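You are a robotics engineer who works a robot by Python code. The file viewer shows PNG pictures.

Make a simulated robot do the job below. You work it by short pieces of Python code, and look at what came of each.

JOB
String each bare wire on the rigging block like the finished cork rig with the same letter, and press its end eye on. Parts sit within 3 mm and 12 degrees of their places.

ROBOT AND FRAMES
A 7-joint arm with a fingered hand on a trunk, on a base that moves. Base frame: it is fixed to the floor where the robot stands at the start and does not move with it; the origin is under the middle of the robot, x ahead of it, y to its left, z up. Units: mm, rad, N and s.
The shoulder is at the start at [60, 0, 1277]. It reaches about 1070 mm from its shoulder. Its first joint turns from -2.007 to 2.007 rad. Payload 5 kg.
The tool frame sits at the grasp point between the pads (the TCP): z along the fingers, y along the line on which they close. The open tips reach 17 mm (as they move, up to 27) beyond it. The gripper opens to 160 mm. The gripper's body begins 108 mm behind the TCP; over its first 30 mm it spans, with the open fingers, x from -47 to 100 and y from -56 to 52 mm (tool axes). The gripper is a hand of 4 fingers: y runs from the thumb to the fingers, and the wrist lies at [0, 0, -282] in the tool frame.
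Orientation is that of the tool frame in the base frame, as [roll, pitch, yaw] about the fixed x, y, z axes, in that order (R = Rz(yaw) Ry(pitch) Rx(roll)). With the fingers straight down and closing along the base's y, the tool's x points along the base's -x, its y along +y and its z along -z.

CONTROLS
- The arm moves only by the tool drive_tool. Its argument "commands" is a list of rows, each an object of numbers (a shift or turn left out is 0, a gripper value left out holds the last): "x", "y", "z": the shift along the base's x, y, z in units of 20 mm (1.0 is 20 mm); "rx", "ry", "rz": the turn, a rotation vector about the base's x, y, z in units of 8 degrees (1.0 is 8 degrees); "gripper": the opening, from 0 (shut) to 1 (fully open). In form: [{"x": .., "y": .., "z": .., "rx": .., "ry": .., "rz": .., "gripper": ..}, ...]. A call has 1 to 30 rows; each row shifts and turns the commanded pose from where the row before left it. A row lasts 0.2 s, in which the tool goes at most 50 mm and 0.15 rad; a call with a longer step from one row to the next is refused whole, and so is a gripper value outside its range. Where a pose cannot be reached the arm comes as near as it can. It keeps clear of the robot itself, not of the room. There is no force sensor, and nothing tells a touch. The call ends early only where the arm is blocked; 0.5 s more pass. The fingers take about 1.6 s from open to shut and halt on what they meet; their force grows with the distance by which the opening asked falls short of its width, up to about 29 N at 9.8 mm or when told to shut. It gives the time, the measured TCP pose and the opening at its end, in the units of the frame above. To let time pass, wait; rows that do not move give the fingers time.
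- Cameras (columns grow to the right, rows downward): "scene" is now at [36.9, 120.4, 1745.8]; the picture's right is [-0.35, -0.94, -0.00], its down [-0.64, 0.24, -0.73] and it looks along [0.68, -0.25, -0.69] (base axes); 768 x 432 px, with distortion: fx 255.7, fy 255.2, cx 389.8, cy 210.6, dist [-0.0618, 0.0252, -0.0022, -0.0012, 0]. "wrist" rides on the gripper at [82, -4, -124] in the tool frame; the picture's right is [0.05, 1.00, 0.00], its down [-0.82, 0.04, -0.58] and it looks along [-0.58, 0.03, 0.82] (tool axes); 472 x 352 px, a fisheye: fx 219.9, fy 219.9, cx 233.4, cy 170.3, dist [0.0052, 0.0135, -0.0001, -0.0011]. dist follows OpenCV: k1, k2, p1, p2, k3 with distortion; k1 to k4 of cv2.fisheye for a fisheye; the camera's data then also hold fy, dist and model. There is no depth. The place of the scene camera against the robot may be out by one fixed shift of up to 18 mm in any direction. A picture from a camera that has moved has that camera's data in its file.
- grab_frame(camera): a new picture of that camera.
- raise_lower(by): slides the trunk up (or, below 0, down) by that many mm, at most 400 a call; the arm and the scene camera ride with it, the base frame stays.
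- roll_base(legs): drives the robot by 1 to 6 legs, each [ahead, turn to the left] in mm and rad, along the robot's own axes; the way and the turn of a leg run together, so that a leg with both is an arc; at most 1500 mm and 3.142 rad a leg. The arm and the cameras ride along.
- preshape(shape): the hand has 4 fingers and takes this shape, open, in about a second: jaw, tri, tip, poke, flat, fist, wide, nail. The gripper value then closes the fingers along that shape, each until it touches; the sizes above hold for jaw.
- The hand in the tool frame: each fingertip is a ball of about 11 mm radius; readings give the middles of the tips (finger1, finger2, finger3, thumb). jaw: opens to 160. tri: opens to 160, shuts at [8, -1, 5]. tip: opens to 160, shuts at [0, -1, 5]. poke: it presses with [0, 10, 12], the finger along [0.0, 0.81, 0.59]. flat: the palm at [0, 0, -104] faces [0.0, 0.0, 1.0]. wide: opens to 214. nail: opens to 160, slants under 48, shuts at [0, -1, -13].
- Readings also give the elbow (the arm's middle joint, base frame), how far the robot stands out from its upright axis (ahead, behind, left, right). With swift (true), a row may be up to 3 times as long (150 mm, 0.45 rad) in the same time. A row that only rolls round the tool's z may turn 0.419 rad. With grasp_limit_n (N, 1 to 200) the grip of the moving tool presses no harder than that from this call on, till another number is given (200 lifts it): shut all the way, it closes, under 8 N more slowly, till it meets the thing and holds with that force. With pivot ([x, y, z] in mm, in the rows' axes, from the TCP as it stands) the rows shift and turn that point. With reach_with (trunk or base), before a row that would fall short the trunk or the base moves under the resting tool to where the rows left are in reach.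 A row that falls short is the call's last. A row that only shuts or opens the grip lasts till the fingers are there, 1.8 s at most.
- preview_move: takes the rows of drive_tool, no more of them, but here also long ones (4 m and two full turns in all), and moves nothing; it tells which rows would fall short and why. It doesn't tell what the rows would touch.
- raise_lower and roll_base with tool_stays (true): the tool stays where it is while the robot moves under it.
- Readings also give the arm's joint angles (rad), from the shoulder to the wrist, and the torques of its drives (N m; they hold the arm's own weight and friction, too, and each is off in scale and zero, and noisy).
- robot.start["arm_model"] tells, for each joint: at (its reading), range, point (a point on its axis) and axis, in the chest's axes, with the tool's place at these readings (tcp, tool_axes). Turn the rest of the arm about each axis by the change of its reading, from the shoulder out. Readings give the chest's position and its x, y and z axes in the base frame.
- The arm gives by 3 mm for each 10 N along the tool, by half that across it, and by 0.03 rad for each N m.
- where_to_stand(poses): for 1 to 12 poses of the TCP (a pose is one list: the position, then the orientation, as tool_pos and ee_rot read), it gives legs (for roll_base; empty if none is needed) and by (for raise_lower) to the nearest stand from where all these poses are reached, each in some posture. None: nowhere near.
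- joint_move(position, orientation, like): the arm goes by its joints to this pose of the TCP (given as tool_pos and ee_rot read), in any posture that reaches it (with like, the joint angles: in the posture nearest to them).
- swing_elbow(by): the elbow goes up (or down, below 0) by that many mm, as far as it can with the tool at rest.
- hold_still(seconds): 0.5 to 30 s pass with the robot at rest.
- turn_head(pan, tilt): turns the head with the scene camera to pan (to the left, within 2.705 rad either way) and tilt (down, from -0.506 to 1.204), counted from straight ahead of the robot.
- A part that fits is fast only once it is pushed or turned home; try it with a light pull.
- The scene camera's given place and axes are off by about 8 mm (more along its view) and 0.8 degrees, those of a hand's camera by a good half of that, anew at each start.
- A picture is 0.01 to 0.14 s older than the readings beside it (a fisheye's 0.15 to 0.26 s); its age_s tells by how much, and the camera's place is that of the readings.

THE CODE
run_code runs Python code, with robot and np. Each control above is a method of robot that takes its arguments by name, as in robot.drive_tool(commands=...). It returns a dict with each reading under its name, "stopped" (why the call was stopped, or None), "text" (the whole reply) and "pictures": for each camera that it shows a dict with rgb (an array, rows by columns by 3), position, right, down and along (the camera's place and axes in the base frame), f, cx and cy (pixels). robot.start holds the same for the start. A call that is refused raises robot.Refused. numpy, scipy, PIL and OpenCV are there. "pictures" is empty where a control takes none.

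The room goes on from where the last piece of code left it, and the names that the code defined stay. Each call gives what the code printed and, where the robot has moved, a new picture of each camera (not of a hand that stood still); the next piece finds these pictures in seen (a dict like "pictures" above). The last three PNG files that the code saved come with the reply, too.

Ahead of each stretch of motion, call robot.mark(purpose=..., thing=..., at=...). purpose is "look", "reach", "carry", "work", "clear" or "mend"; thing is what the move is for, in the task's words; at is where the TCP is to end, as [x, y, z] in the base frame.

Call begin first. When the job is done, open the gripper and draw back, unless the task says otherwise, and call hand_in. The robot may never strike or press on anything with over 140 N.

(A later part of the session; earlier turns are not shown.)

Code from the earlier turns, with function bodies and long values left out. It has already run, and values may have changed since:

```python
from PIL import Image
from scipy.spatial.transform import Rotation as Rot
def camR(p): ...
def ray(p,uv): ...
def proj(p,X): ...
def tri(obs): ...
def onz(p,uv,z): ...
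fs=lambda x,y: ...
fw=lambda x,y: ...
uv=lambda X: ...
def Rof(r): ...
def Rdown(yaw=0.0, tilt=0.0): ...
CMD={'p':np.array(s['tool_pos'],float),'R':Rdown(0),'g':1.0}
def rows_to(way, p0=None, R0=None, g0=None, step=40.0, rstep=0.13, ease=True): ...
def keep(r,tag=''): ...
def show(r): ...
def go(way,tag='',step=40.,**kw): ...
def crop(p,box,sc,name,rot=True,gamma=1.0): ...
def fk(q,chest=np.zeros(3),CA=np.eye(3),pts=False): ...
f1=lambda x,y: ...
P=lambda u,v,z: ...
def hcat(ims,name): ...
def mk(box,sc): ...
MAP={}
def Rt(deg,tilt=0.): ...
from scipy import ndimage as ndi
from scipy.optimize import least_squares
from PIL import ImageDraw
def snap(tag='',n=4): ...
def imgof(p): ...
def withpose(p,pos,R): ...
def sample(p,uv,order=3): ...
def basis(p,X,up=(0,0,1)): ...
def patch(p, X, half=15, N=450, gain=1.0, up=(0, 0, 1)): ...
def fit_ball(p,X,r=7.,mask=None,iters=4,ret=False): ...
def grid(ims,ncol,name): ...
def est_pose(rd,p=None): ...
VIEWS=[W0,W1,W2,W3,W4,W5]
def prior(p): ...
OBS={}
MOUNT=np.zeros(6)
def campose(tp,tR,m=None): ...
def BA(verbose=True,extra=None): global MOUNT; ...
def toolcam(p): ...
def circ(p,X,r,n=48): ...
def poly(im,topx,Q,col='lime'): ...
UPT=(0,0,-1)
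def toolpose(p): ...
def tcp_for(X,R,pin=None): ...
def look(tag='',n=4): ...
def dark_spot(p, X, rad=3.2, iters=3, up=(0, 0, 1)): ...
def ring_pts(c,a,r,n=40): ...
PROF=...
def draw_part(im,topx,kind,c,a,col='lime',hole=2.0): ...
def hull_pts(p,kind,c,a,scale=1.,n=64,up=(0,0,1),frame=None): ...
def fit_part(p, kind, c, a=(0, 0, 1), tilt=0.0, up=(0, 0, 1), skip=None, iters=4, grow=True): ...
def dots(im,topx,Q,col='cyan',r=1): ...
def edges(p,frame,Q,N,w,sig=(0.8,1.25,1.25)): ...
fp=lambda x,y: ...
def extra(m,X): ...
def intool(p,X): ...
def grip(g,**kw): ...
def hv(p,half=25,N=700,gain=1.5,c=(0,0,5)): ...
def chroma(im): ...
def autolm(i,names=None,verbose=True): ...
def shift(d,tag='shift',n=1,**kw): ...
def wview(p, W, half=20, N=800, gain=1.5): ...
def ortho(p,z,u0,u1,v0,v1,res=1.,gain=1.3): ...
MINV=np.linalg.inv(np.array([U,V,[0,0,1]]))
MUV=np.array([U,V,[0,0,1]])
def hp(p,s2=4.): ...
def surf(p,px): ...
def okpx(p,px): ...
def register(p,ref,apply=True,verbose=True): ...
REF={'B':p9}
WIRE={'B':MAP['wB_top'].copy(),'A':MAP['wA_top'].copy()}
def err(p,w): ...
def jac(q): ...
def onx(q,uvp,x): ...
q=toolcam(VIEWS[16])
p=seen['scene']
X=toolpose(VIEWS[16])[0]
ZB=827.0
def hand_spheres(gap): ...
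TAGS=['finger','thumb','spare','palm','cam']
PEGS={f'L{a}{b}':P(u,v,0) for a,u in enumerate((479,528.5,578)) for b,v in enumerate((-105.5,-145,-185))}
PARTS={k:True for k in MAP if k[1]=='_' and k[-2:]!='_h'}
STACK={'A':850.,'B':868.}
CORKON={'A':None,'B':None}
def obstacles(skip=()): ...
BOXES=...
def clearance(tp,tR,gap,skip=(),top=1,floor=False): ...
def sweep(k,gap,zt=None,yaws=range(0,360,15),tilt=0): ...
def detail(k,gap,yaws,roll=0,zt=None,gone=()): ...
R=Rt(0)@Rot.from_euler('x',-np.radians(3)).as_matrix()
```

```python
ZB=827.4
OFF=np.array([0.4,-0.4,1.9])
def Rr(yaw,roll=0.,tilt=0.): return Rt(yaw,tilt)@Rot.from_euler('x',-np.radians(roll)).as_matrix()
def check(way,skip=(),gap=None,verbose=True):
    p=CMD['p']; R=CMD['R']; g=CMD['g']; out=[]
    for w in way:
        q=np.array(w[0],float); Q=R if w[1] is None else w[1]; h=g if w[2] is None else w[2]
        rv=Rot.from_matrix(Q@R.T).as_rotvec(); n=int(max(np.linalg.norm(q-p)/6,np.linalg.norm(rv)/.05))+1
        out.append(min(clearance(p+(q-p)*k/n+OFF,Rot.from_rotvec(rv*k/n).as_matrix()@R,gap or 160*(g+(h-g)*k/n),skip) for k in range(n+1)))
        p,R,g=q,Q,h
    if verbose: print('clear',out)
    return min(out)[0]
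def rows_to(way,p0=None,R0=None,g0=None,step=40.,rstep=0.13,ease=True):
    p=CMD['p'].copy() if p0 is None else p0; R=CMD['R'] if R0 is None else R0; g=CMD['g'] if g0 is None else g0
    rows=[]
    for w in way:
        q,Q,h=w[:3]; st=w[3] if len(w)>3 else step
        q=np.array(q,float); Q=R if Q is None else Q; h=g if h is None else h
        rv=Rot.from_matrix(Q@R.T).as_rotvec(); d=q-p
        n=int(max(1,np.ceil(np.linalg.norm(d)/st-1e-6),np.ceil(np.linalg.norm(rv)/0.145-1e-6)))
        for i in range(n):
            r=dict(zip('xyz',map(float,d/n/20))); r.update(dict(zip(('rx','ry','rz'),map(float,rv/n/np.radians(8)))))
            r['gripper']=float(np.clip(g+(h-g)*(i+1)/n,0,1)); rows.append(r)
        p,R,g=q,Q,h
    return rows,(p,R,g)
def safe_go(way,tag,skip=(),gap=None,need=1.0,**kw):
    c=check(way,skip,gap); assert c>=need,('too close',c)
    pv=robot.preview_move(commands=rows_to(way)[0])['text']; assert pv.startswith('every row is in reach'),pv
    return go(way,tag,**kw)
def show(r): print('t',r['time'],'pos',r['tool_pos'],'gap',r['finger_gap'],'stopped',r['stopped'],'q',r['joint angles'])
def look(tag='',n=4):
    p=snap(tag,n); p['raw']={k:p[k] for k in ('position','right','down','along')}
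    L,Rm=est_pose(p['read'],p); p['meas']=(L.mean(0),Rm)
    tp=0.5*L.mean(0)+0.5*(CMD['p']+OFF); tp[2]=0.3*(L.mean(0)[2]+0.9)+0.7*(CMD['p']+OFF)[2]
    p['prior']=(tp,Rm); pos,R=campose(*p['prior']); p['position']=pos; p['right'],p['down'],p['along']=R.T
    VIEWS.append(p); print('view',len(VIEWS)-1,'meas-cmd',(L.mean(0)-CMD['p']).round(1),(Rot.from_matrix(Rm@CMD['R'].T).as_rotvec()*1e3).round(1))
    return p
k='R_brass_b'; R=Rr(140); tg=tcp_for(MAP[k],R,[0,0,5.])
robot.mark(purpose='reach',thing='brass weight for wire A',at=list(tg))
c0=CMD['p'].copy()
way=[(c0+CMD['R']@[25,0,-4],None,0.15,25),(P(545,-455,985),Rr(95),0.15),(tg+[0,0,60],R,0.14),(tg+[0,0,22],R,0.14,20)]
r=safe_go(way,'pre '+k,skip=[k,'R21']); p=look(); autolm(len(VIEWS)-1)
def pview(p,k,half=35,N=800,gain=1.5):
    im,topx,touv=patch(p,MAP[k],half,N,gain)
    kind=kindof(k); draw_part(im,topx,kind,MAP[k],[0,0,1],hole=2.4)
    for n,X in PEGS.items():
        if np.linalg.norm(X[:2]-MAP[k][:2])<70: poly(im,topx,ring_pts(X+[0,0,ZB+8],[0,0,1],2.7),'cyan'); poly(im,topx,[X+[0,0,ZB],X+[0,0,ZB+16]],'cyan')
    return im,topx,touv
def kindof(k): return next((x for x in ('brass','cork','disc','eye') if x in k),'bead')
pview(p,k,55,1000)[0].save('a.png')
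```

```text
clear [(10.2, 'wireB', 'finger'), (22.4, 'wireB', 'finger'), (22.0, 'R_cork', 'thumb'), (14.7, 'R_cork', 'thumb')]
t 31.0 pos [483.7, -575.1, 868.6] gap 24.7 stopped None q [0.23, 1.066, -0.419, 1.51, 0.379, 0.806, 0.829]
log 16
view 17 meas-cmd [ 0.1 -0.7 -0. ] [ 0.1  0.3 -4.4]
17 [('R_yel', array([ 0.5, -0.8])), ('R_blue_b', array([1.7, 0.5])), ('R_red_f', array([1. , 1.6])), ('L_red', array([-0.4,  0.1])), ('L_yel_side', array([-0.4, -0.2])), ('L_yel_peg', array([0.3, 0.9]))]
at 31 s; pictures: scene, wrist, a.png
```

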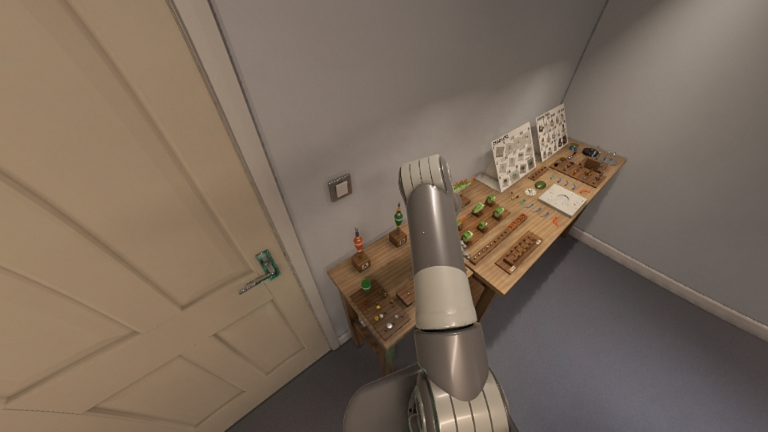

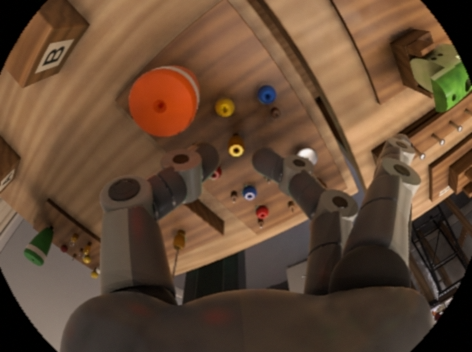

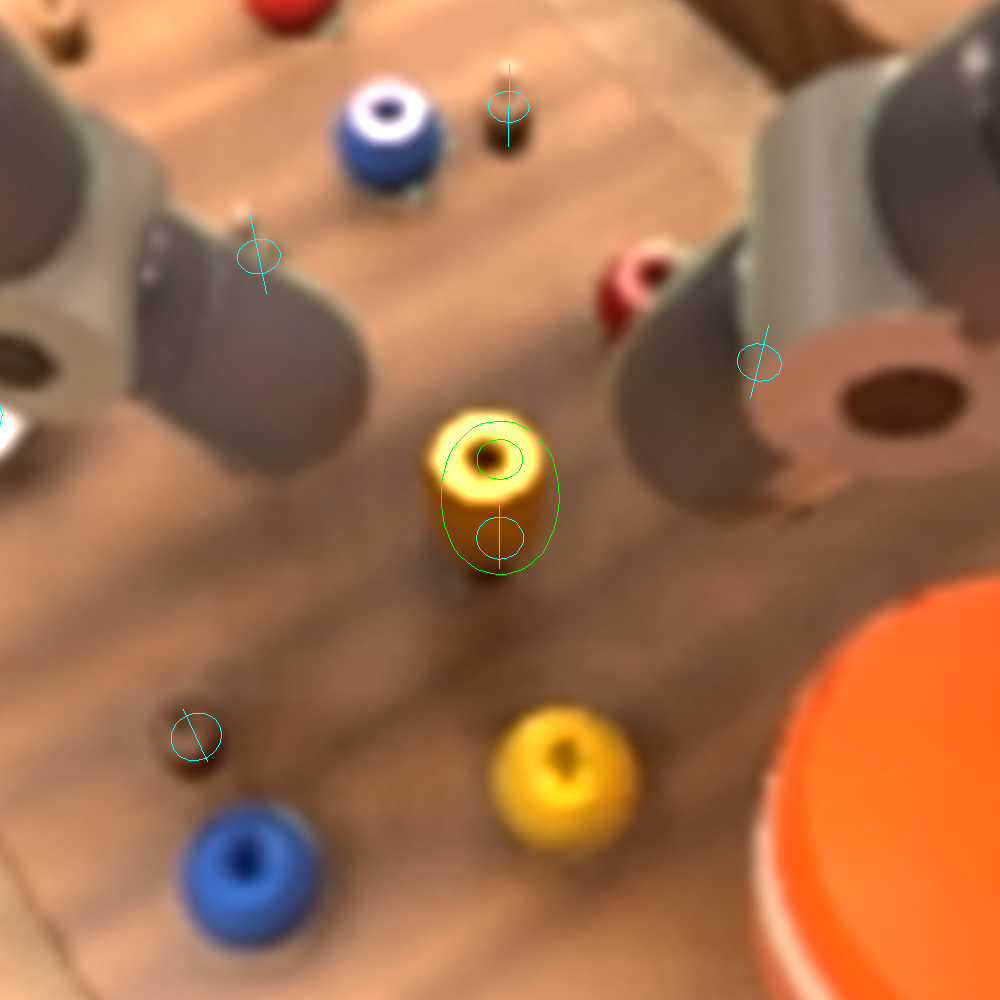

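```python
ZB=828.3
PROF['bead']=[(z,np.sqrt(49.5-z*z)) for z in np.linspace(-5.9,5.9,15)]
PROF['brass']=[(-8.2,4.8),(-7.4,5.7),(-5,6.3),(0,6.5),(5,6.3),(7.4,5.7),(8.2,4.8)]
for n,b in list(BOXES.items()):
    if n[1:]=='board': BOXES[n]=b[:5]+(ZB,)
def pnp(i,sz=0.5):
    p=VIEWS[i]; ks=[k for ii,k in OBS if ii==i and k in MAP]; tp0,tR0=p['prior']
    X=np.array([MAP[k] for k in ks]).reshape(-1,3); u=np.array([OBS[i,k][0] for k in ks]).reshape(-1,2); sg=np.array([OBS[i,k][1]+.15 for k in ks])[:,None]
    cam=lambda x:withpose(p,*campose(tp0+x[:3],Rot.from_rotvec(x[3:]).as_matrix()@tR0))
    def f(x):
        e=((proj(cam(x),X).reshape(-1,2)-u)/sg).ravel() if len(ks) else np.zeros(0)
        return np.r_[x[:3]/[.8,.8,sz],x[3:]/.002,np.sign(e)*np.sqrt(2*2.25*(np.sqrt(1+e*e/2.25)-1))]
    o=least_squares(f,np.zeros(6),x_scale=[1,1,1,.003,.003,.003]); c=cam(o.x)
    for k in ('position','right','down','along'): p[k]=c[k]
    print('pnp n',len(ks),'true-cmd',(toolpose(p)[0]-p['cmd'][0]).round(2),'rms',np.sqrt(((proj(c,X).reshape(-1,2)-u)**2).mean()).round(2) if len(ks) else None)
i=len(VIEWS)-1
_,_,touv=pview(p,k,55,1000); u=touv(486,495); ub=touv(389,141)
OBS[i,'R_blue_f']=(ub,0.4)
pnp(i)
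X=onz(p,u,844.6); print(uv(X),uv(MAP[k])); MAP[k]=X
def delta_to(p,X,pin=(0,0,5.),R=None):
    tp,tR=toolpose(p); d=X-(tp+tR@np.array(pin,float)); print('part in tool',intool(p,X).round(2),'move',d.round(2)); return d
d=delta_to(p,X)
r=shift(d,n=2); p=look(); i=len(VIEWS)-1; autolm(i); pnp(i); d=delta_to(p,MAP[k])
q,im,topx,touv=hv(p,25,800); draw_part(im,topx,'brass',intool(p,MAP[k]),[0,0,-1],hole=2.3); dots(im,topx,[[0,0,5]],'red',2); im.save('a.png')
```

```text
pnp n 7 true-cmd [0.93 0.04 0.9 ] rms 0.55
[ 584.914 -474.356  844.6  ] [ 585.403 -473.95   844.604]
part in tool [-0.13  1.32 26.  ] move [ -1.09  -0.75 -21.  ]
t 31.7 pos [484.2, -576.1, 848.3] gap 24.7 stopped None q [0.239, 1.107, -0.405, 1.491, 0.4, 0.778, 0.831]
log 17
view 18 meas-cmd [ 1.  -0.1 -0.7] [-0.5  0.6 -4.4]
18 [('R_yel', array([ 1. , -1.5])), ('R_blue_b', array([1.9, 0.1])), ('R_blue_f', array([1.4, 0.5])), ('R_red_f', array([1.4, 0.2])), ('L_red', array([ 0.4, -0.3])), ('L_yel_side', array([ 0.9, -0.4])), ('L_yel_peg', array([1.1, 0.5])), ('L_white_side', array([ 0.3, -0.9]))]
pnp n 8 true-cmd [1.45 0.67 1.17] rms 0.52
part in tool [0.17 0.81 5.27] move [-0.52 -0.64 -0.27]
at 32 s; pictures: scene, wrist, a.png
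```

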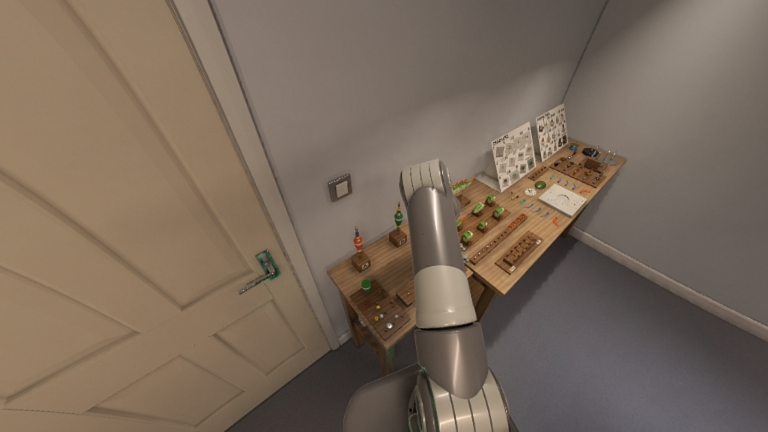

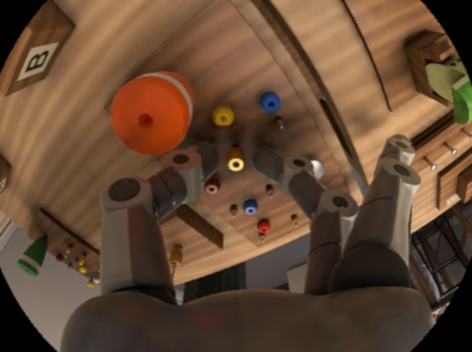

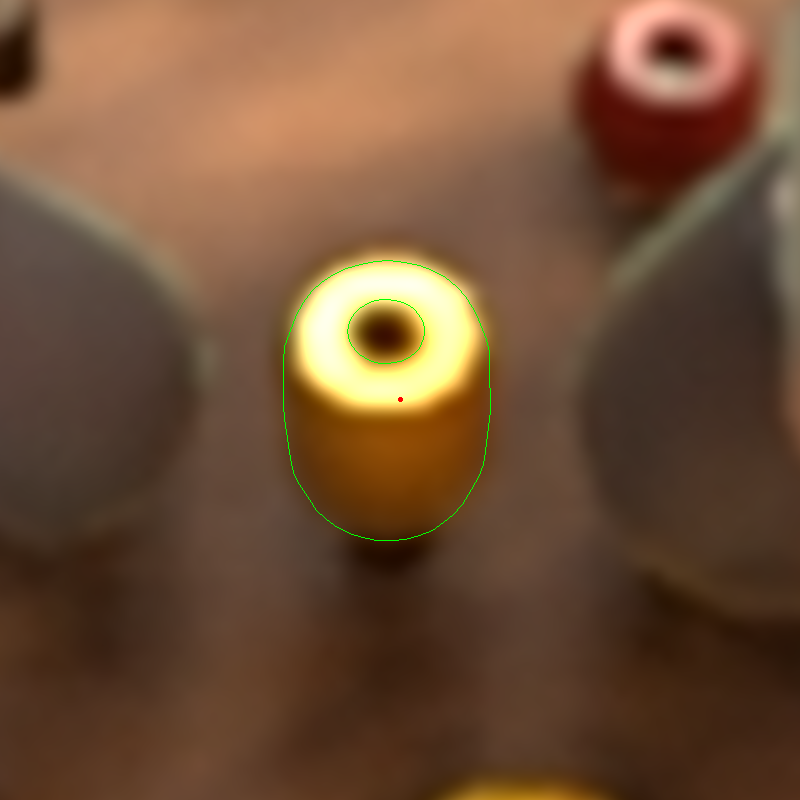

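```python
HELD=dict(kind='brass',c=intool(p,MAP[k]),a=np.array([0,0,-1.])); ppre=p
r=grip(0.0,grasp_limit_n=7); PARTS[k]=False
YW={'A':20,'B':45}
def over(w,gap,R):
    b=HELD['c']-HELD['a']*PROF[HELD['kind']][-1][0]
    return tcp_for(WIRE[w]+[0,0,gap],R,b)
R=Rr(YW['A']); t=over('A',12,R); c0=CMD['p'].copy()
robot.mark(purpose='carry',thing='brass weight onto wire A',at=list(t))
way=[(c0+[0,0,16],None,0,8),(c0+[0,0,45],None,0,30),(P(565,-450,990),Rr(105),0,45),(P(548,-400,1066),Rr(70),0,45),(t+[0,0,14]+P(2,-2,0),R,0,40),(t,R,0,8)]
r=safe_go(way,'over A',skip=['R21'],gap=13); p=look()
im,corr=wview(p,WIRE['A']); tp,tR=toolpose(p); err(p,'A'); im.save('a.png')
```

```text
t 33.2 pos [484.1, -576.0, 848.4] gap 12.7 stopped None q [0.239, 1.107, -0.405, 1.492, 0.4, 0.777, 0.831]
[0.4, 15.4, 5.5] [0.0, -16.6, 3.1]
clear [(11.2, 'R_yel', 'thumb'), (14.8, 'R_cork', 'thumb'), (20.9, 'R_cork', 'thumb'), (35.2, 'wireB', 'finger'), (21.2, 'wireA', 'finger'), (13.1, 'wireA', 'finger')]
t 38.0 pos [470.6, -356.0, 1051.4] gap 12.6 stopped None q [-0.726, 0.733, -1.215, 2.178, 0.634, 1.063, 2.704]
log 19
view 19 meas-cmd [ 0.   1.3 -0.2] [-0.1  1.6 -4. ]
gap 11.65 goal px [400. 513.]
wire-bore [  0.216  -0.828 -11.645] tool [-0.1  -0.85 11.65] axis [0.002 0.    1.   ]
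at 38 s; pictures: scene, wrist, a.png
```

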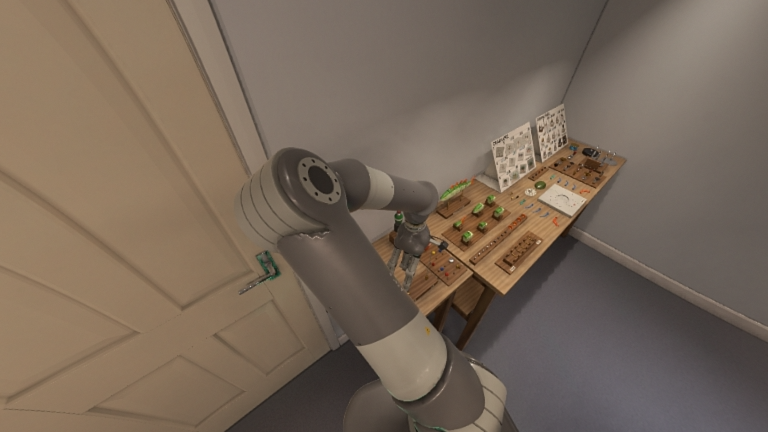

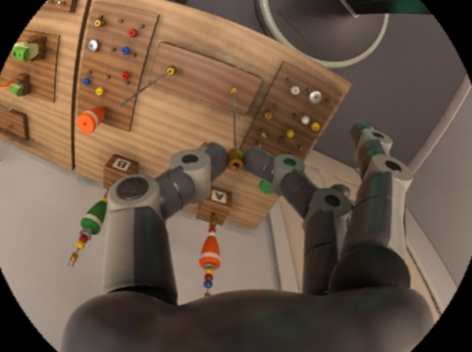

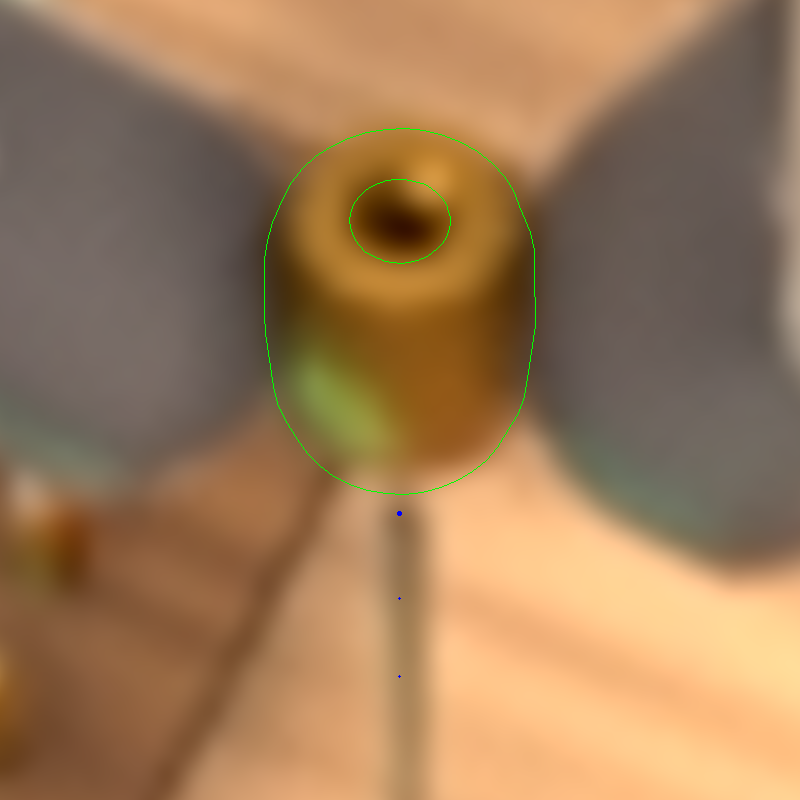

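```python
iA=len(VIEWS)-1
tp,tR=toolpose(p); dn=tR.T@np.array([0,0,-1.]); q=toolcam(p); _,_,touv=patch(q,HELD['c']+dn*8,20,800,1,up=-dn)
OBS[iA,'wA_top']=(touv(403,515),0.2)
for i in (1,2,3,4,5,6,8,9,17,18,iA): autolm(i,verbose=False)
for kk in [(2,'R_yel'),(5,'R_red_b'),(6,'R_red_b')]: OBS.pop(kk,None)
for kk in OBS:
    if kk[1][2:5] in('yel','whi'): OBS[kk]=(OBS[kk][0],0.6)
ims=[];TU={}
for j,(i,kk) in enumerate([(iA,'wA_base'),(iA,'wB_top'),(iA,'labA'),(iA,'eyeB'),(iA,'R_cork'),(iA,'R_disc_h'),(iA,'LbFL'),(iA,'LbFR'),(iA,'RbFL'),(iA,'RbBL'),(16,'wA_top'),(16,'wB_top'),(16,'wA_base'),(18,'R_cork'),(17,'R_cork')]):
    im,topx,touv=patch(VIEWS[i],MAP[kk],15,300,1.3); TU[j]=(i,kk,touv); d=ImageDraw.Draw(im); d.text((2,2),f'{j} v{i} {kk}')
    for a in (0,280): d.line([(150,a),(150,a+20)],fill='red'); d.line([(a,150),(a+20,150)],fill='red')
    ims.append(im)
grid(ims,5,'a.png')
```

```text
at 38 s; pictures: a.png
```

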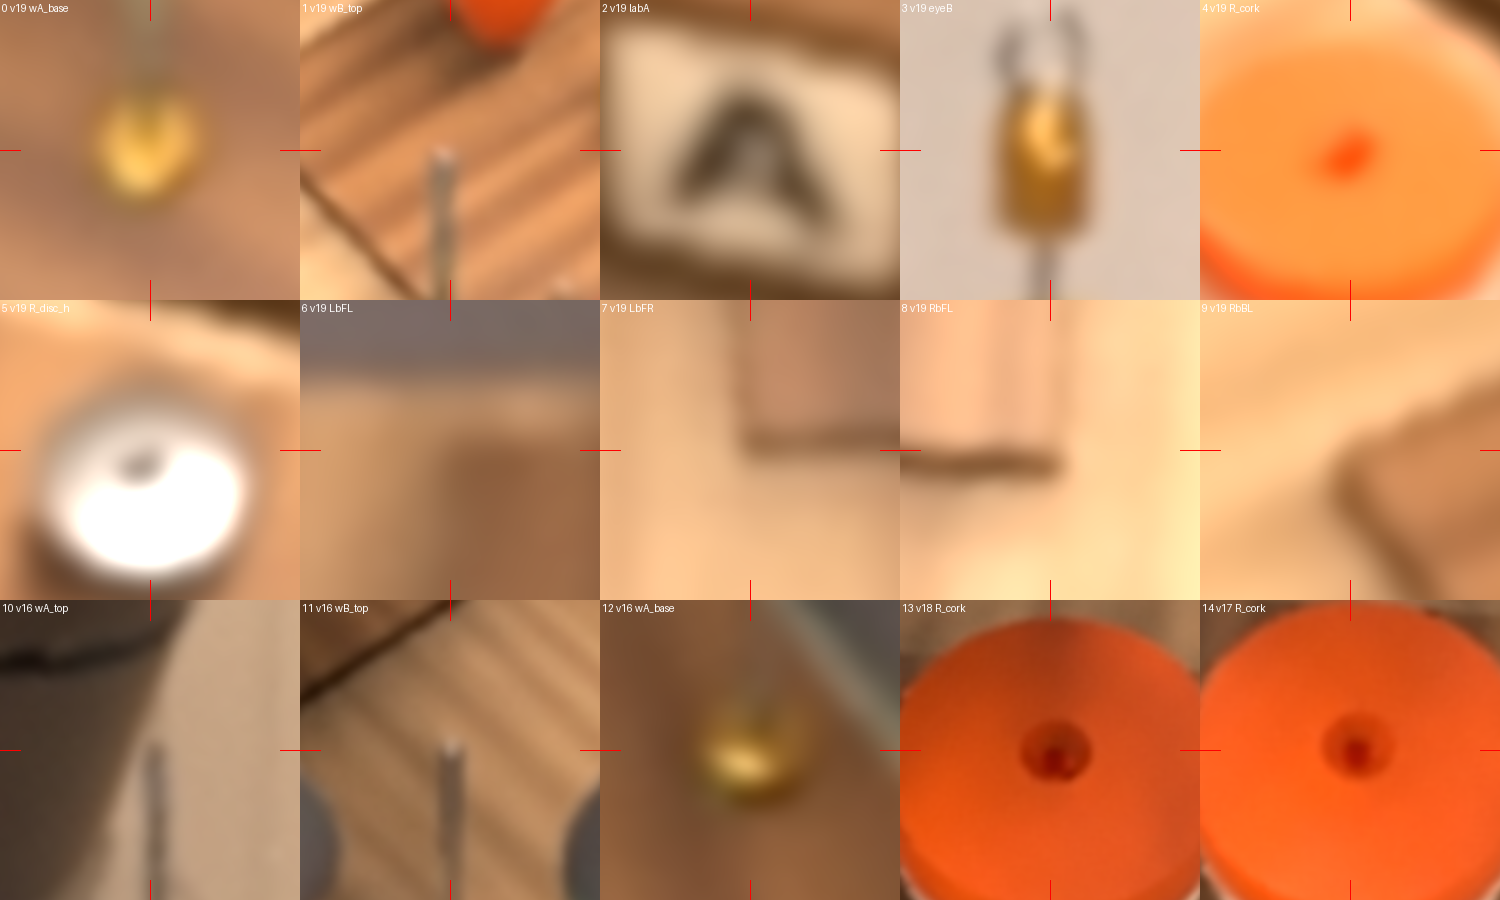

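```python
for j,c in enumerate([(147,148),(142,160),(152,160),(143,163),None,(143,167),(140,135),(143,135),(162,153),(148,180),(155,152),(151,151),(155,155),(156,151),(158,146)]):
    if c: i,kk,touv=TU[j]; OBS[i,kk]=(touv(*c),0.25 if kk[0]=='w' or 'cork' in kk else .5)
autolm(16,verbose=False); OBS.pop((4,'R_cork'),None)
for kk in list(OBS):
    if kk[1]=='R_brass_b': OBS[kk]=(OBS[kk][0],0.8)
old=dict(MAP); oldm=MOUNT.copy(); uvh=proj(toolcam(ppre),HELD['c'])
names=BA(extra=extra)
for kk in names:
    if kk[1]=='_' or kk[0]=='w': print(f'{kk:14s}',uv(MAP[kk]).round(1),(MAP[kk]-old[kk]).round(1))
WIRE={'B':MAP['wB_top'].copy(),'A':MAP['wA_top'].copy()}; REF['A']=p
X=onz(ppre,uvh,MAP['R_brass_peg'][2]); print(HELD['c'],intool(ppre,X)); HELD['c']=intool(ppre,X)+[-0.3,0,-0.25]
for i in (6,9,16,17,18,19): print(i,(toolpose(VIEWS[i])[0]-VIEWS[i]['cmd'][0]).round(1))
d=err(p,'A')
```

```text
0 [ 0.153  0.336  0.163  0.001 -0.001  0.002] rms 0.25 []
1 [ 0.439 -0.15  -0.478  0.002  0.001  0.   ] rms 0.22 []
2 [-0.1   -0.462 -0.598  0.001  0.002 -0.001] rms 0.2 []
3 [-0.174  0.195 -0.452  0.001  0.001 -0.003] rms 0.34 [('L_white', array([-0.8, -0.8]))]
4 [ 0.452  0.188  0.534 -0.    -0.002  0.002] rms 0.29 []
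5 [-1.108 -0.058 -0.241 -0.001  0.001 -0.   ] rms 0.26 []
6 [ 0.173 -0.965  0.89   0.     0.001 -0.001] rms 0.32 []
8 [-0.034  0.239  0.423  0.001  0.001 -0.001] rms 0.3 [('L_yel_peg', array([ 0.7, -0.7]))]
9 [-0.197  0.771 -0.184  0.    -0.001  0.002] rms 0.19 []
16 [-0.071  0.047  0.255 -0.001 -0.001 -0.   ] rms 0.11 []
17 [ 0.144  0.13  -1.235  0.    -0.001  0.002] rms 0.18 []
18 [ 0.381  0.392  0.128  0.    -0.001  0.   ] rms 0.15 []
19 [-0.06  -0.662  0.794 -0.    -0.    -0.   ] rms 0.31 []
mount [ 3.011 -1.954 -5.184 -0.003  0.005 -0.009] sd [0.518 0.513 1.316 0.001 0.001 0.002] cost 158.7929558872403 n 321
R_yel          [ 613.9 -485.   836. ] [ 0.7 -0.4 -1.4]
R_blue_b       [ 603.7 -517.1  834.5] [ 0.1 -0.3 -0.3]
R_red_b        [ 570.5 -439.9  833.7] [ 0.2 -0.4 -0.6]
R_blue_f       [ 530.4 -451.8  834.1] [ 0.1 -0.4 -0.5]
R_red_f        [ 499.2 -447.5  833.7] [ 0.2 -0.5 -0.4]
L_red          [ 602.7 -111.6  833.8] [ 0.2 -0.8 -0.8]
L_yel_side     [ 561.3 -137.9  835. ] [ 0.3 -0.9 -1.6]
L_yel_peg      [ 527.7 -105.9  842. ] [-1.2 -2.   0. ]
L_white_side   [ 526.6 -126.3  834.8] [ 0.9 -0.5 -2.2]
L_white        [ 489.5 -169.2  834.1] [-0.2 -0.9 -0.5]
L_cork         [ 643.9 -142.4  893.2] [-0.2 -0.7 -0.9]
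L_disc         [ 482.4 -130.5  830.8] [ 0.  -0.9 -0.7]
L_brass        [ 546.8 -192.   835.9] [-0.  -0.7 -0.7]
L_eye1         [ 577.7 -185.8  843.1] [-0.  -0.7 -0.7]
L_eye2         [ 605.7 -178.9  834. ] [-0.  -0.7 -0.8]
R_cork         [ 649.8 -473.2  895.6] [ 0.6 -0.3 -0.7]
R_brass_b      [ 585.7 -474.2  843.8] [ 0.8  0.  -0.8]
R_disc         [ 536.4 -515.7  838.5] [ 0.2 -0.3 -0.6]
R_brass_peg    [ 486.  -477.3  843.8] [ 0.3 -0.4 -0.8]
R_brass_loose  [ 496.5 -512.2  835.6] [ 0.3 -0.4 -0.6]
wA_base        [ 530.3 -261.6  846.7] [ 0.1 -0.8 -0.7]
wB_base        [ 532.6 -361.2  846.7] [ 0.2 -0.5 -0.7]
wA_top         [ 530.2 -261.5 1027.3] [ 0.1 -0.5 -1. ]
wB_top         [ 532.4 -360.7 1027. ] [ 0.1 -0.3 -1. ]
R_disc_h       [ 536.1 -515.7  841.8] [ 0.4 -0.2 -1. ]
[0.167 0.806 5.269] [0.132 0.323 6.483]
6 [ 0.6 -1.1  2.1]
9 [0.4 0.6 0.9]
16 [ 0.3 -0.2  1.5]
17 [ 0.4 -0.4  0.4]
18 [1.1 0.2 1.5]
19 [ 0.1 -0.2  2.3]
wire-bore [ -0.046  -0.22  -12.43 ] tool [ 0.07 -0.21 12.43] axis [0.001 0.    1.   ]
at 38 s; pictures: none, as the robot has not moved
```

```python
ZB=827.8
for n,b in list(BOXES.items()):
    if n[1:]=='board': BOXES[n]=b[:5]+(ZB,)
r=shift([d[0],d[1],d[2]+2.8],n=2); p=look(); register(p,REF['A']); d=err(p,'A')
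```

```text
t 38.9 pos [470.7, -355.8, 1041.4] gap 12.6 stopped None q [-0.709, 0.749, -1.192, 2.182, 0.661, 1.047, 2.69]
log 20
view 20 meas-cmd [-0.8  1.  -0.8] [ 1.4  2.8 -2.2]
reg n 9685 corr 0.99 true-cmd [-0.401  0.39   0.229] [ 0.001  0.002 -0.002]
wire-bore [ 0.558 -0.645 -0.69 ] tool [-0.44 -0.73  0.69] axis [ 0.002 -0.001  1.   ]
at 39 s; pictures: scene, wrist
```

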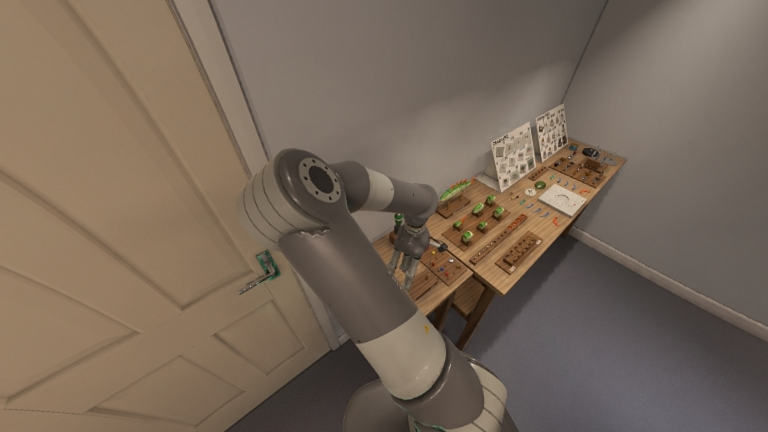

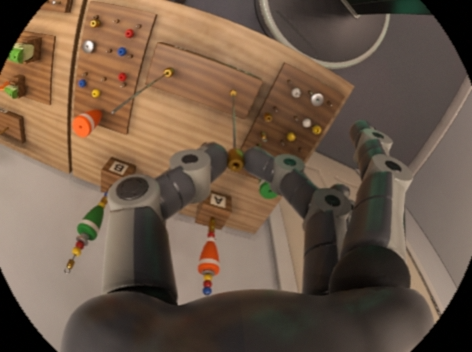

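```python
p0=p
r=shift([d[0],d[1],-8],n=3); p=look(); register(p,REF['A']); d=err(p,'A')
grid([wview(pp,WIRE['A'],20,500)[0] for pp in (p0,p)],2,'a.png')
```

```text
t 39.8 pos [471.5, -357.6, 1035.4] gap 11.2 stopped None q [-0.695, 0.761, -1.175, 2.18, 0.682, 1.037, 2.681]
log 21
view 21 meas-cmd [-0.5  0.4  0.6] [ 0.8  2.6 -1.6]
reg n 9584 corr 0.99 true-cmd [0.336 0.25  1.947] [ 0.001  0.001 -0.002]
wire-bore [-0.754  0.144  5.592] tool [ 0.72  0.27 -5.59] axis [ 0.001 -0.001  1.   ]
gap 0.69 goal px [250. 256.]
gap -5.59 goal px [250. 215.]
at 40 s; pictures: scene, wrist, a.png
```

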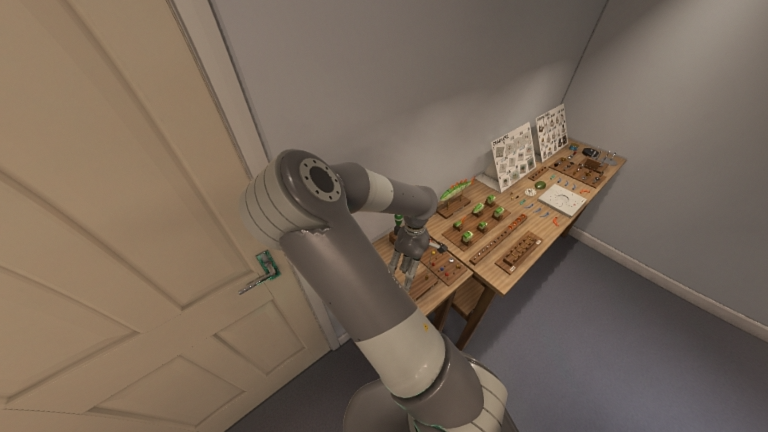

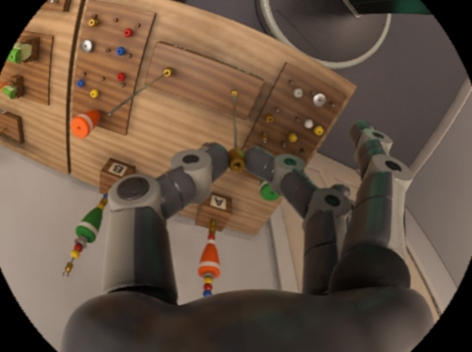

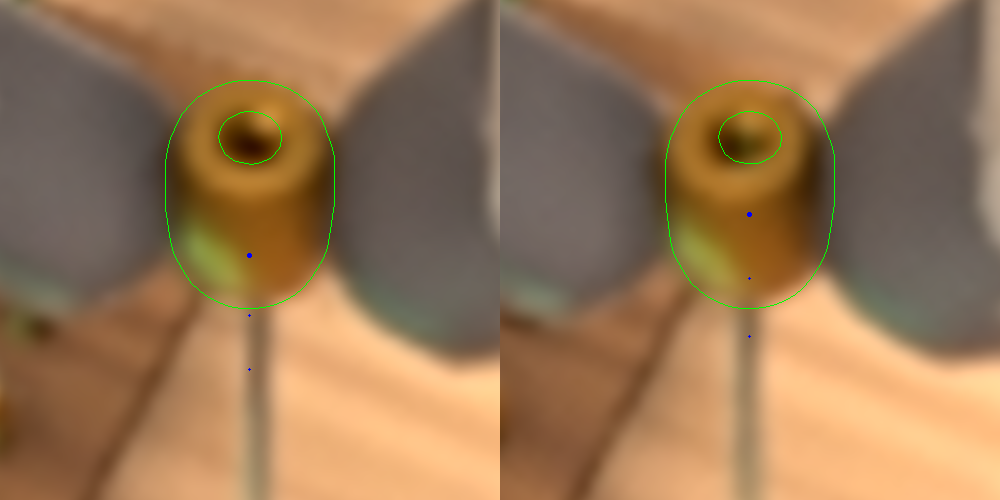

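```python
r=shift([d[0]*.5,d[1]*.5,-19],n=3); pa=look()
hv(pa,20,500)[1].save('a.png')
```

```text
t 40.7 pos [471.3, -356.7, 1014.6] gap 11.3 stopped None q [-0.663, 0.792, -1.129, 2.183, 0.744, 1.005, 2.656]
log 22
view 22 meas-cmd [ 0.4  0.7 -0.5] [ 0.9  3.3 -1.5]
at 41 s; pictures: scene, wrist, a.png
```

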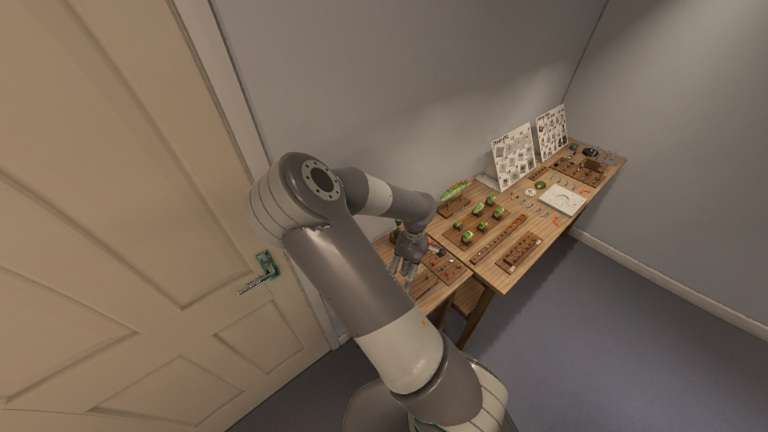

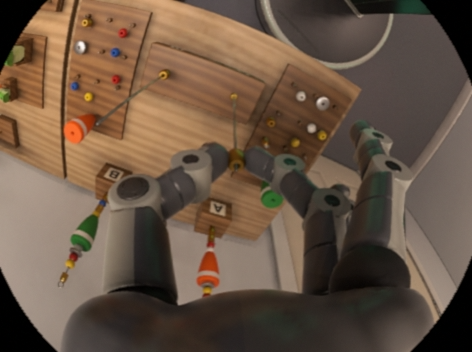

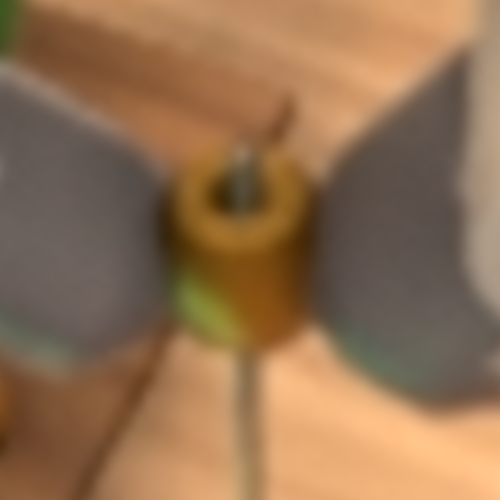

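```python
def release(g=0.15,thing=''):
    robot.mark(purpose='clear',thing=thing,at=list(CMD['p']))
    return grip(g)
release(0.14,'brass weight on wire A'); STACK['A']=866; STACK['B']=866
OFF=np.array([0.4,-0.1,1.5])
def pretarget(k,R,zt=None):
    tg=MAP[k]-R@[0,0,5.]
    S=hand_spheres(20); S=S[S[:,4]<2]; low=((S[:,:3]@R.T)[:,2]-S[:,3]).min()
    tg[2]=max(tg[2],ZB+0.6-low) if zt is None else zt
    pin=R.T@(MAP[k]-tg); return tg-OFF,pin
k='R_brass_loose'; R=Rr(43); tg,pin=pretarget(k,R); print(pin)
robot.mark(purpose='reach',thing='loose brass weight for wire A',at=list(tg))
c0=CMD['p'].copy()
way=[(c0+CMD['R']@[32,0,0],None,0.14,32),(P(462,-330,1005),Rr(30),0.14),(P(470,-470,935),R,0.13),(tg+[0,0,50],R,0.125),(tg+[0,0,22],R,0.125,14)]
r=safe_go(way,'pre '+k,skip=[k]); p=look(); i=len(VIEWS)-1; autolm(i); pnp(i)
im,_,touv=pview(p,k,45,900); im.save('a.png')
```

```text
t 42.2 pos [471.0, -356.6, 1015.1] gap 21.6 stopped None q [-0.665, 0.791, -1.129, 2.183, 0.744, 1.005, 2.656]
[0.0, 21.1, 7.0] [0.3, -22.8, 4.0]
[0.    0.    9.766]
clear [(8.9, 'wireA', 'finger'), (25.4, 'wireB', 'thumb'), (32.8, 'wireB', 'thumb'), (36.9, 'R02', 'finger'), (13.3, 'R02', 'finger')]
t 44.9 pos [390.5, -595.5, 864.5] gap 21.9 stopped None q [0.136, 1.176, -0.766, 1.609, 0.805, 0.967, 2.016]
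log 24
view 23 meas-cmd [ 0.2  2.3 -0.8] [ 4.  -3.3 -2.3]
23 [('R_yel', array([-0.3,  0.6])), ('R_blue_f', array([-0.4,  1. ]))]
pnp n 2 true-cmd [-0.37  0.98  0.82] rms 0.18
at 45 s; pictures: scene, wrist, a.png
```

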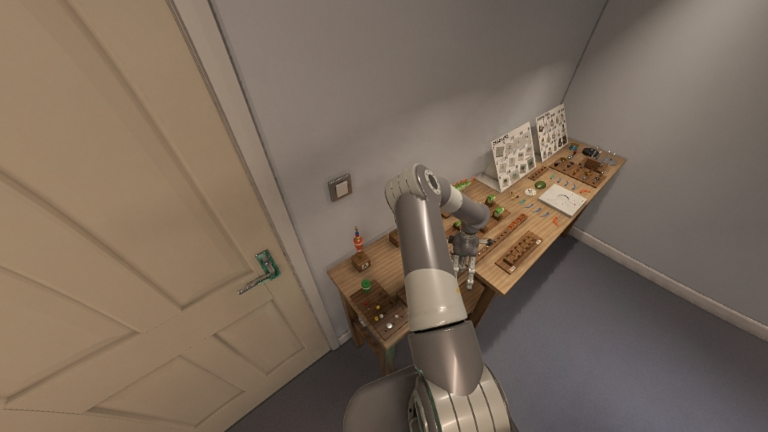

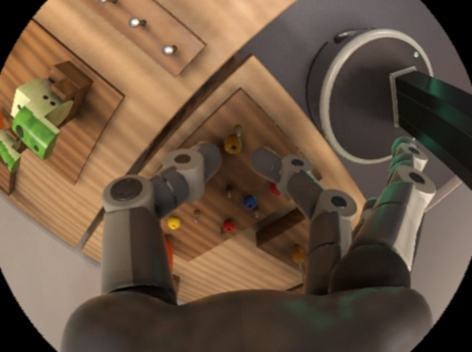

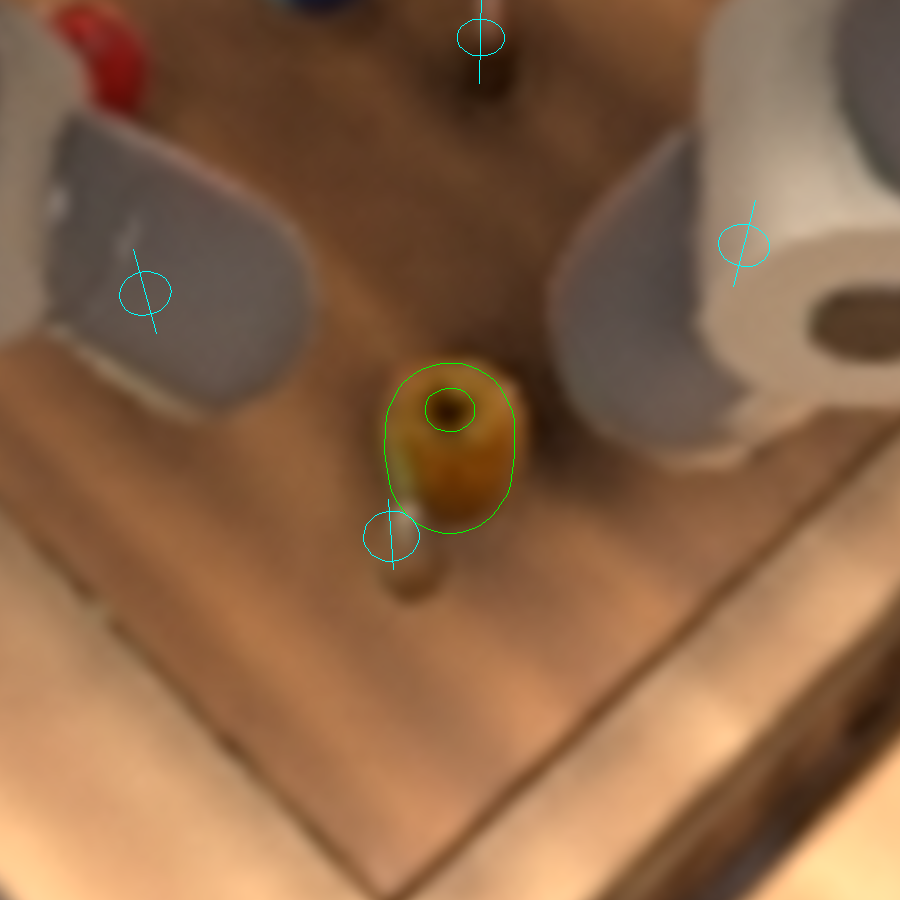

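```python
def tipedges(p,gap):
    # y of the two pads' inner faces, from the brightness/colour step along the pinch line
    q=toolcam(p); out=[]
    for sgn,rr,z in ((1,11,6),(-1,13,4)):
        c=np.array([0,sgn*(rr+gap/2),z],float); ang=np.radians(np.linspace(-35,35,15)); 
        for it in range(2):
            fr=basis(q,c,UPT); d,D,e1,e2=fr; sg=np.sign(e1@[0,-sgn,0]); N=np.c_[sg*np.cos(ang),np.sin(ang)]
            e,con=edges(q,fr,N*rr,N,3.0); w=np.clip(con,1e-3,30); o=np.argsort(e); m=e[o][np.searchsorted(np.cumsum(w[o]),w.sum()/2)]
            c=c+[0,-sgn*m,0]
        out.append(c[1]-sgn*rr)
    print('pads',np.round(out,2),'mid %.2f'%np.mean(out)); return np.mean(out)
tipedges(p,21.5)
MAP[k]=onz(p,touv(453,447),MAP[k][2]); print(uv(MAP[k]))
d=delta_to(p,MAP[k],pin+[0,0.3,0])
r=shift(d,n=3); p=look(); i=len(VIEWS)-1; autolm(i); pnp(i); d=delta_to(p,MAP[k],pin); tipedges(p,21.5)
def gview(p,k,half=25,N=800):
    q,im,topx,touv=hv(p,half,N); c=intool(p,MAP[k]); draw_part(im,topx,kindof(k),c,toolpose(p)[1].T@[0,0,1],hole=2.5); print('centre px',topx(c)[0].round(0))
    return im,touv
im,touv=gview(p,k); im.save('a.png')
```

```text
pads [ 9.85 -9.82] mid 0.02
[ 496.936 -512.142  835.634]
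part in tool [-0.29 -1.65 31.08] move [  1.35  -1.41 -21.32]
t 45.7 pos [392.3, -598.4, 845.7] gap 22.1 stopped None q [0.15, 1.215, -0.75, 1.58, 0.831, 0.949, 2.019]
log 25
view 24 meas-cmd [0.7 0.4 1.2] [ 1.4 -4.7 -2.4]
24 [('R_yel', array([ 0.3, -2.7])), ('R_red_b', array([-0.6, -1.8])), ('R_blue_f', array([-0.3, -2.2]))]
pnp n 3 true-cmd [1.7  1.33 2.65] rms 0.5
part in tool [ 1.96  1.15 11.58] move [-2.26 -0.09 -1.83]
pads [10.23 -9.81] mid 0.21
centre px [380. 479.]
at 46 s; pictures: scene, wrist, a.png
```

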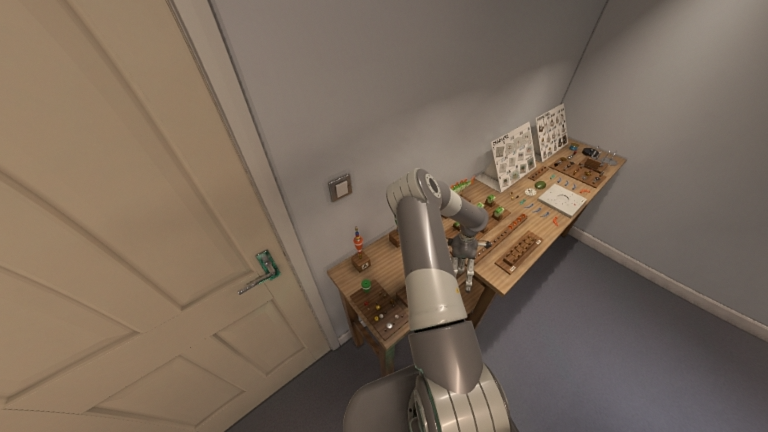

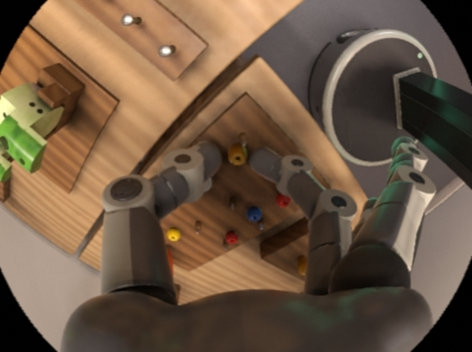

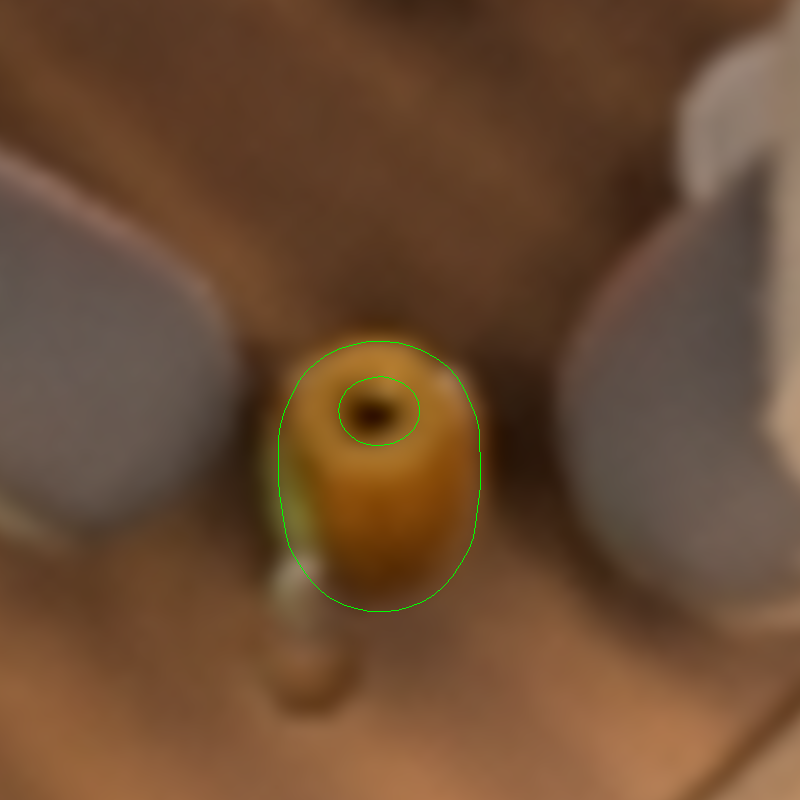

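```python
ZT=821.8; ZK=844.2
PLANES=[(ZT,(436,850,-555,-76)),(ZT,(300,850,-1000,-565)),(ZB,(452,680,-209,-83)),(ZB,(459,682,-541,-413)),(ZK,(494,567,-397,-226))]
def surf(p,px):
    d=ray(p,px); o=p['position']; X=np.full((len(px),3),np.nan)
    for z,(u0,u1,v0,v1) in PLANES:
        Y=o+d*((z-o[2])/np.minimum(d[:,2],-1e-3))[:,None]; w=Y@MUV.T
        m=(w[:,0]>u0)&(w[:,0]<u1)&(w[:,1]>v0)&(w[:,1]<v1); X[m]=Y[m]
    return X
REG={'R':(440,720,-560,-395),'L':(440,720,-228,-70)}
def ogrid(side,res=1.):
    u0,u1,v0,v1=REG[side]; uu,vv=np.meshgrid(np.arange(u0,u1,res),np.arange(v0,v1,res),indexing='ij')
    z,b=PLANES[3 if side=='R' else 2]; inb=(uu>b[0]+3)&(uu<b[1]-3)&(vv>b[2]+3)&(vv<b[3]-3)
    outb=~((uu>b[0]-9)&(uu<b[1]+9)&(vv>b[2]-9)&(vv<b[3]+9))&(vv>-547)&(vv<-83)&(uu>443)&~((uu<600)&(vv>-412)&(vv<-210))
    return np.stack([uu,vv,np.where(inb,ZB,ZT)],-1)@MINV.T,inb|outb
def omap(p,side):
    G,m=ogrid(side); X=G.reshape(-1,3); u=proj(p,X); ok=okpx(p,u)
    d=X-p['position']; D=np.linalg.norm(d,axis=1); d/=D[:,None]
    for Y in PEGS.values():
        for z in (4,13):
            e=Y+[0,0,ZB+z]-p['position']; De=np.linalg.norm(e); ok&=(d@e/De)<np.cos(6.5/De)
    ok&=(D/220/np.abs(d[:,2]))<2.0
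    m=m&ok.reshape(m.shape); g=np.log(sample(p,u)@[.35,.5,.15]+8).reshape(m.shape)
    w=m.astype(float); nb=lambda s_:ndi.gaussian_filter(g*w,s_)/np.maximum(ndi.gaussian_filter(w,s_),1e-6)
    return nb(1.2)-nb(3.5),ndi.binary_erosion(m,iterations=2)
ims=[]
for i in (3,5,6,17,18,23,24):
    a,m=omap(VIEWS[i],'R'); ims.append(Image.fromarray(np.clip(128+a*m*1500,0,255).astype(np.uint8)[::-1,::-1]).resize((330,560)))
grid(ims,4,'a.png')
register(p,VIEWS[23],apply=False);
```

```text
reg n 5380 corr 0.95 true-cmd [0.688 0.051 5.383] [ 0.002 -0.003 -0.002]
at 46 s; pictures: a.png
```

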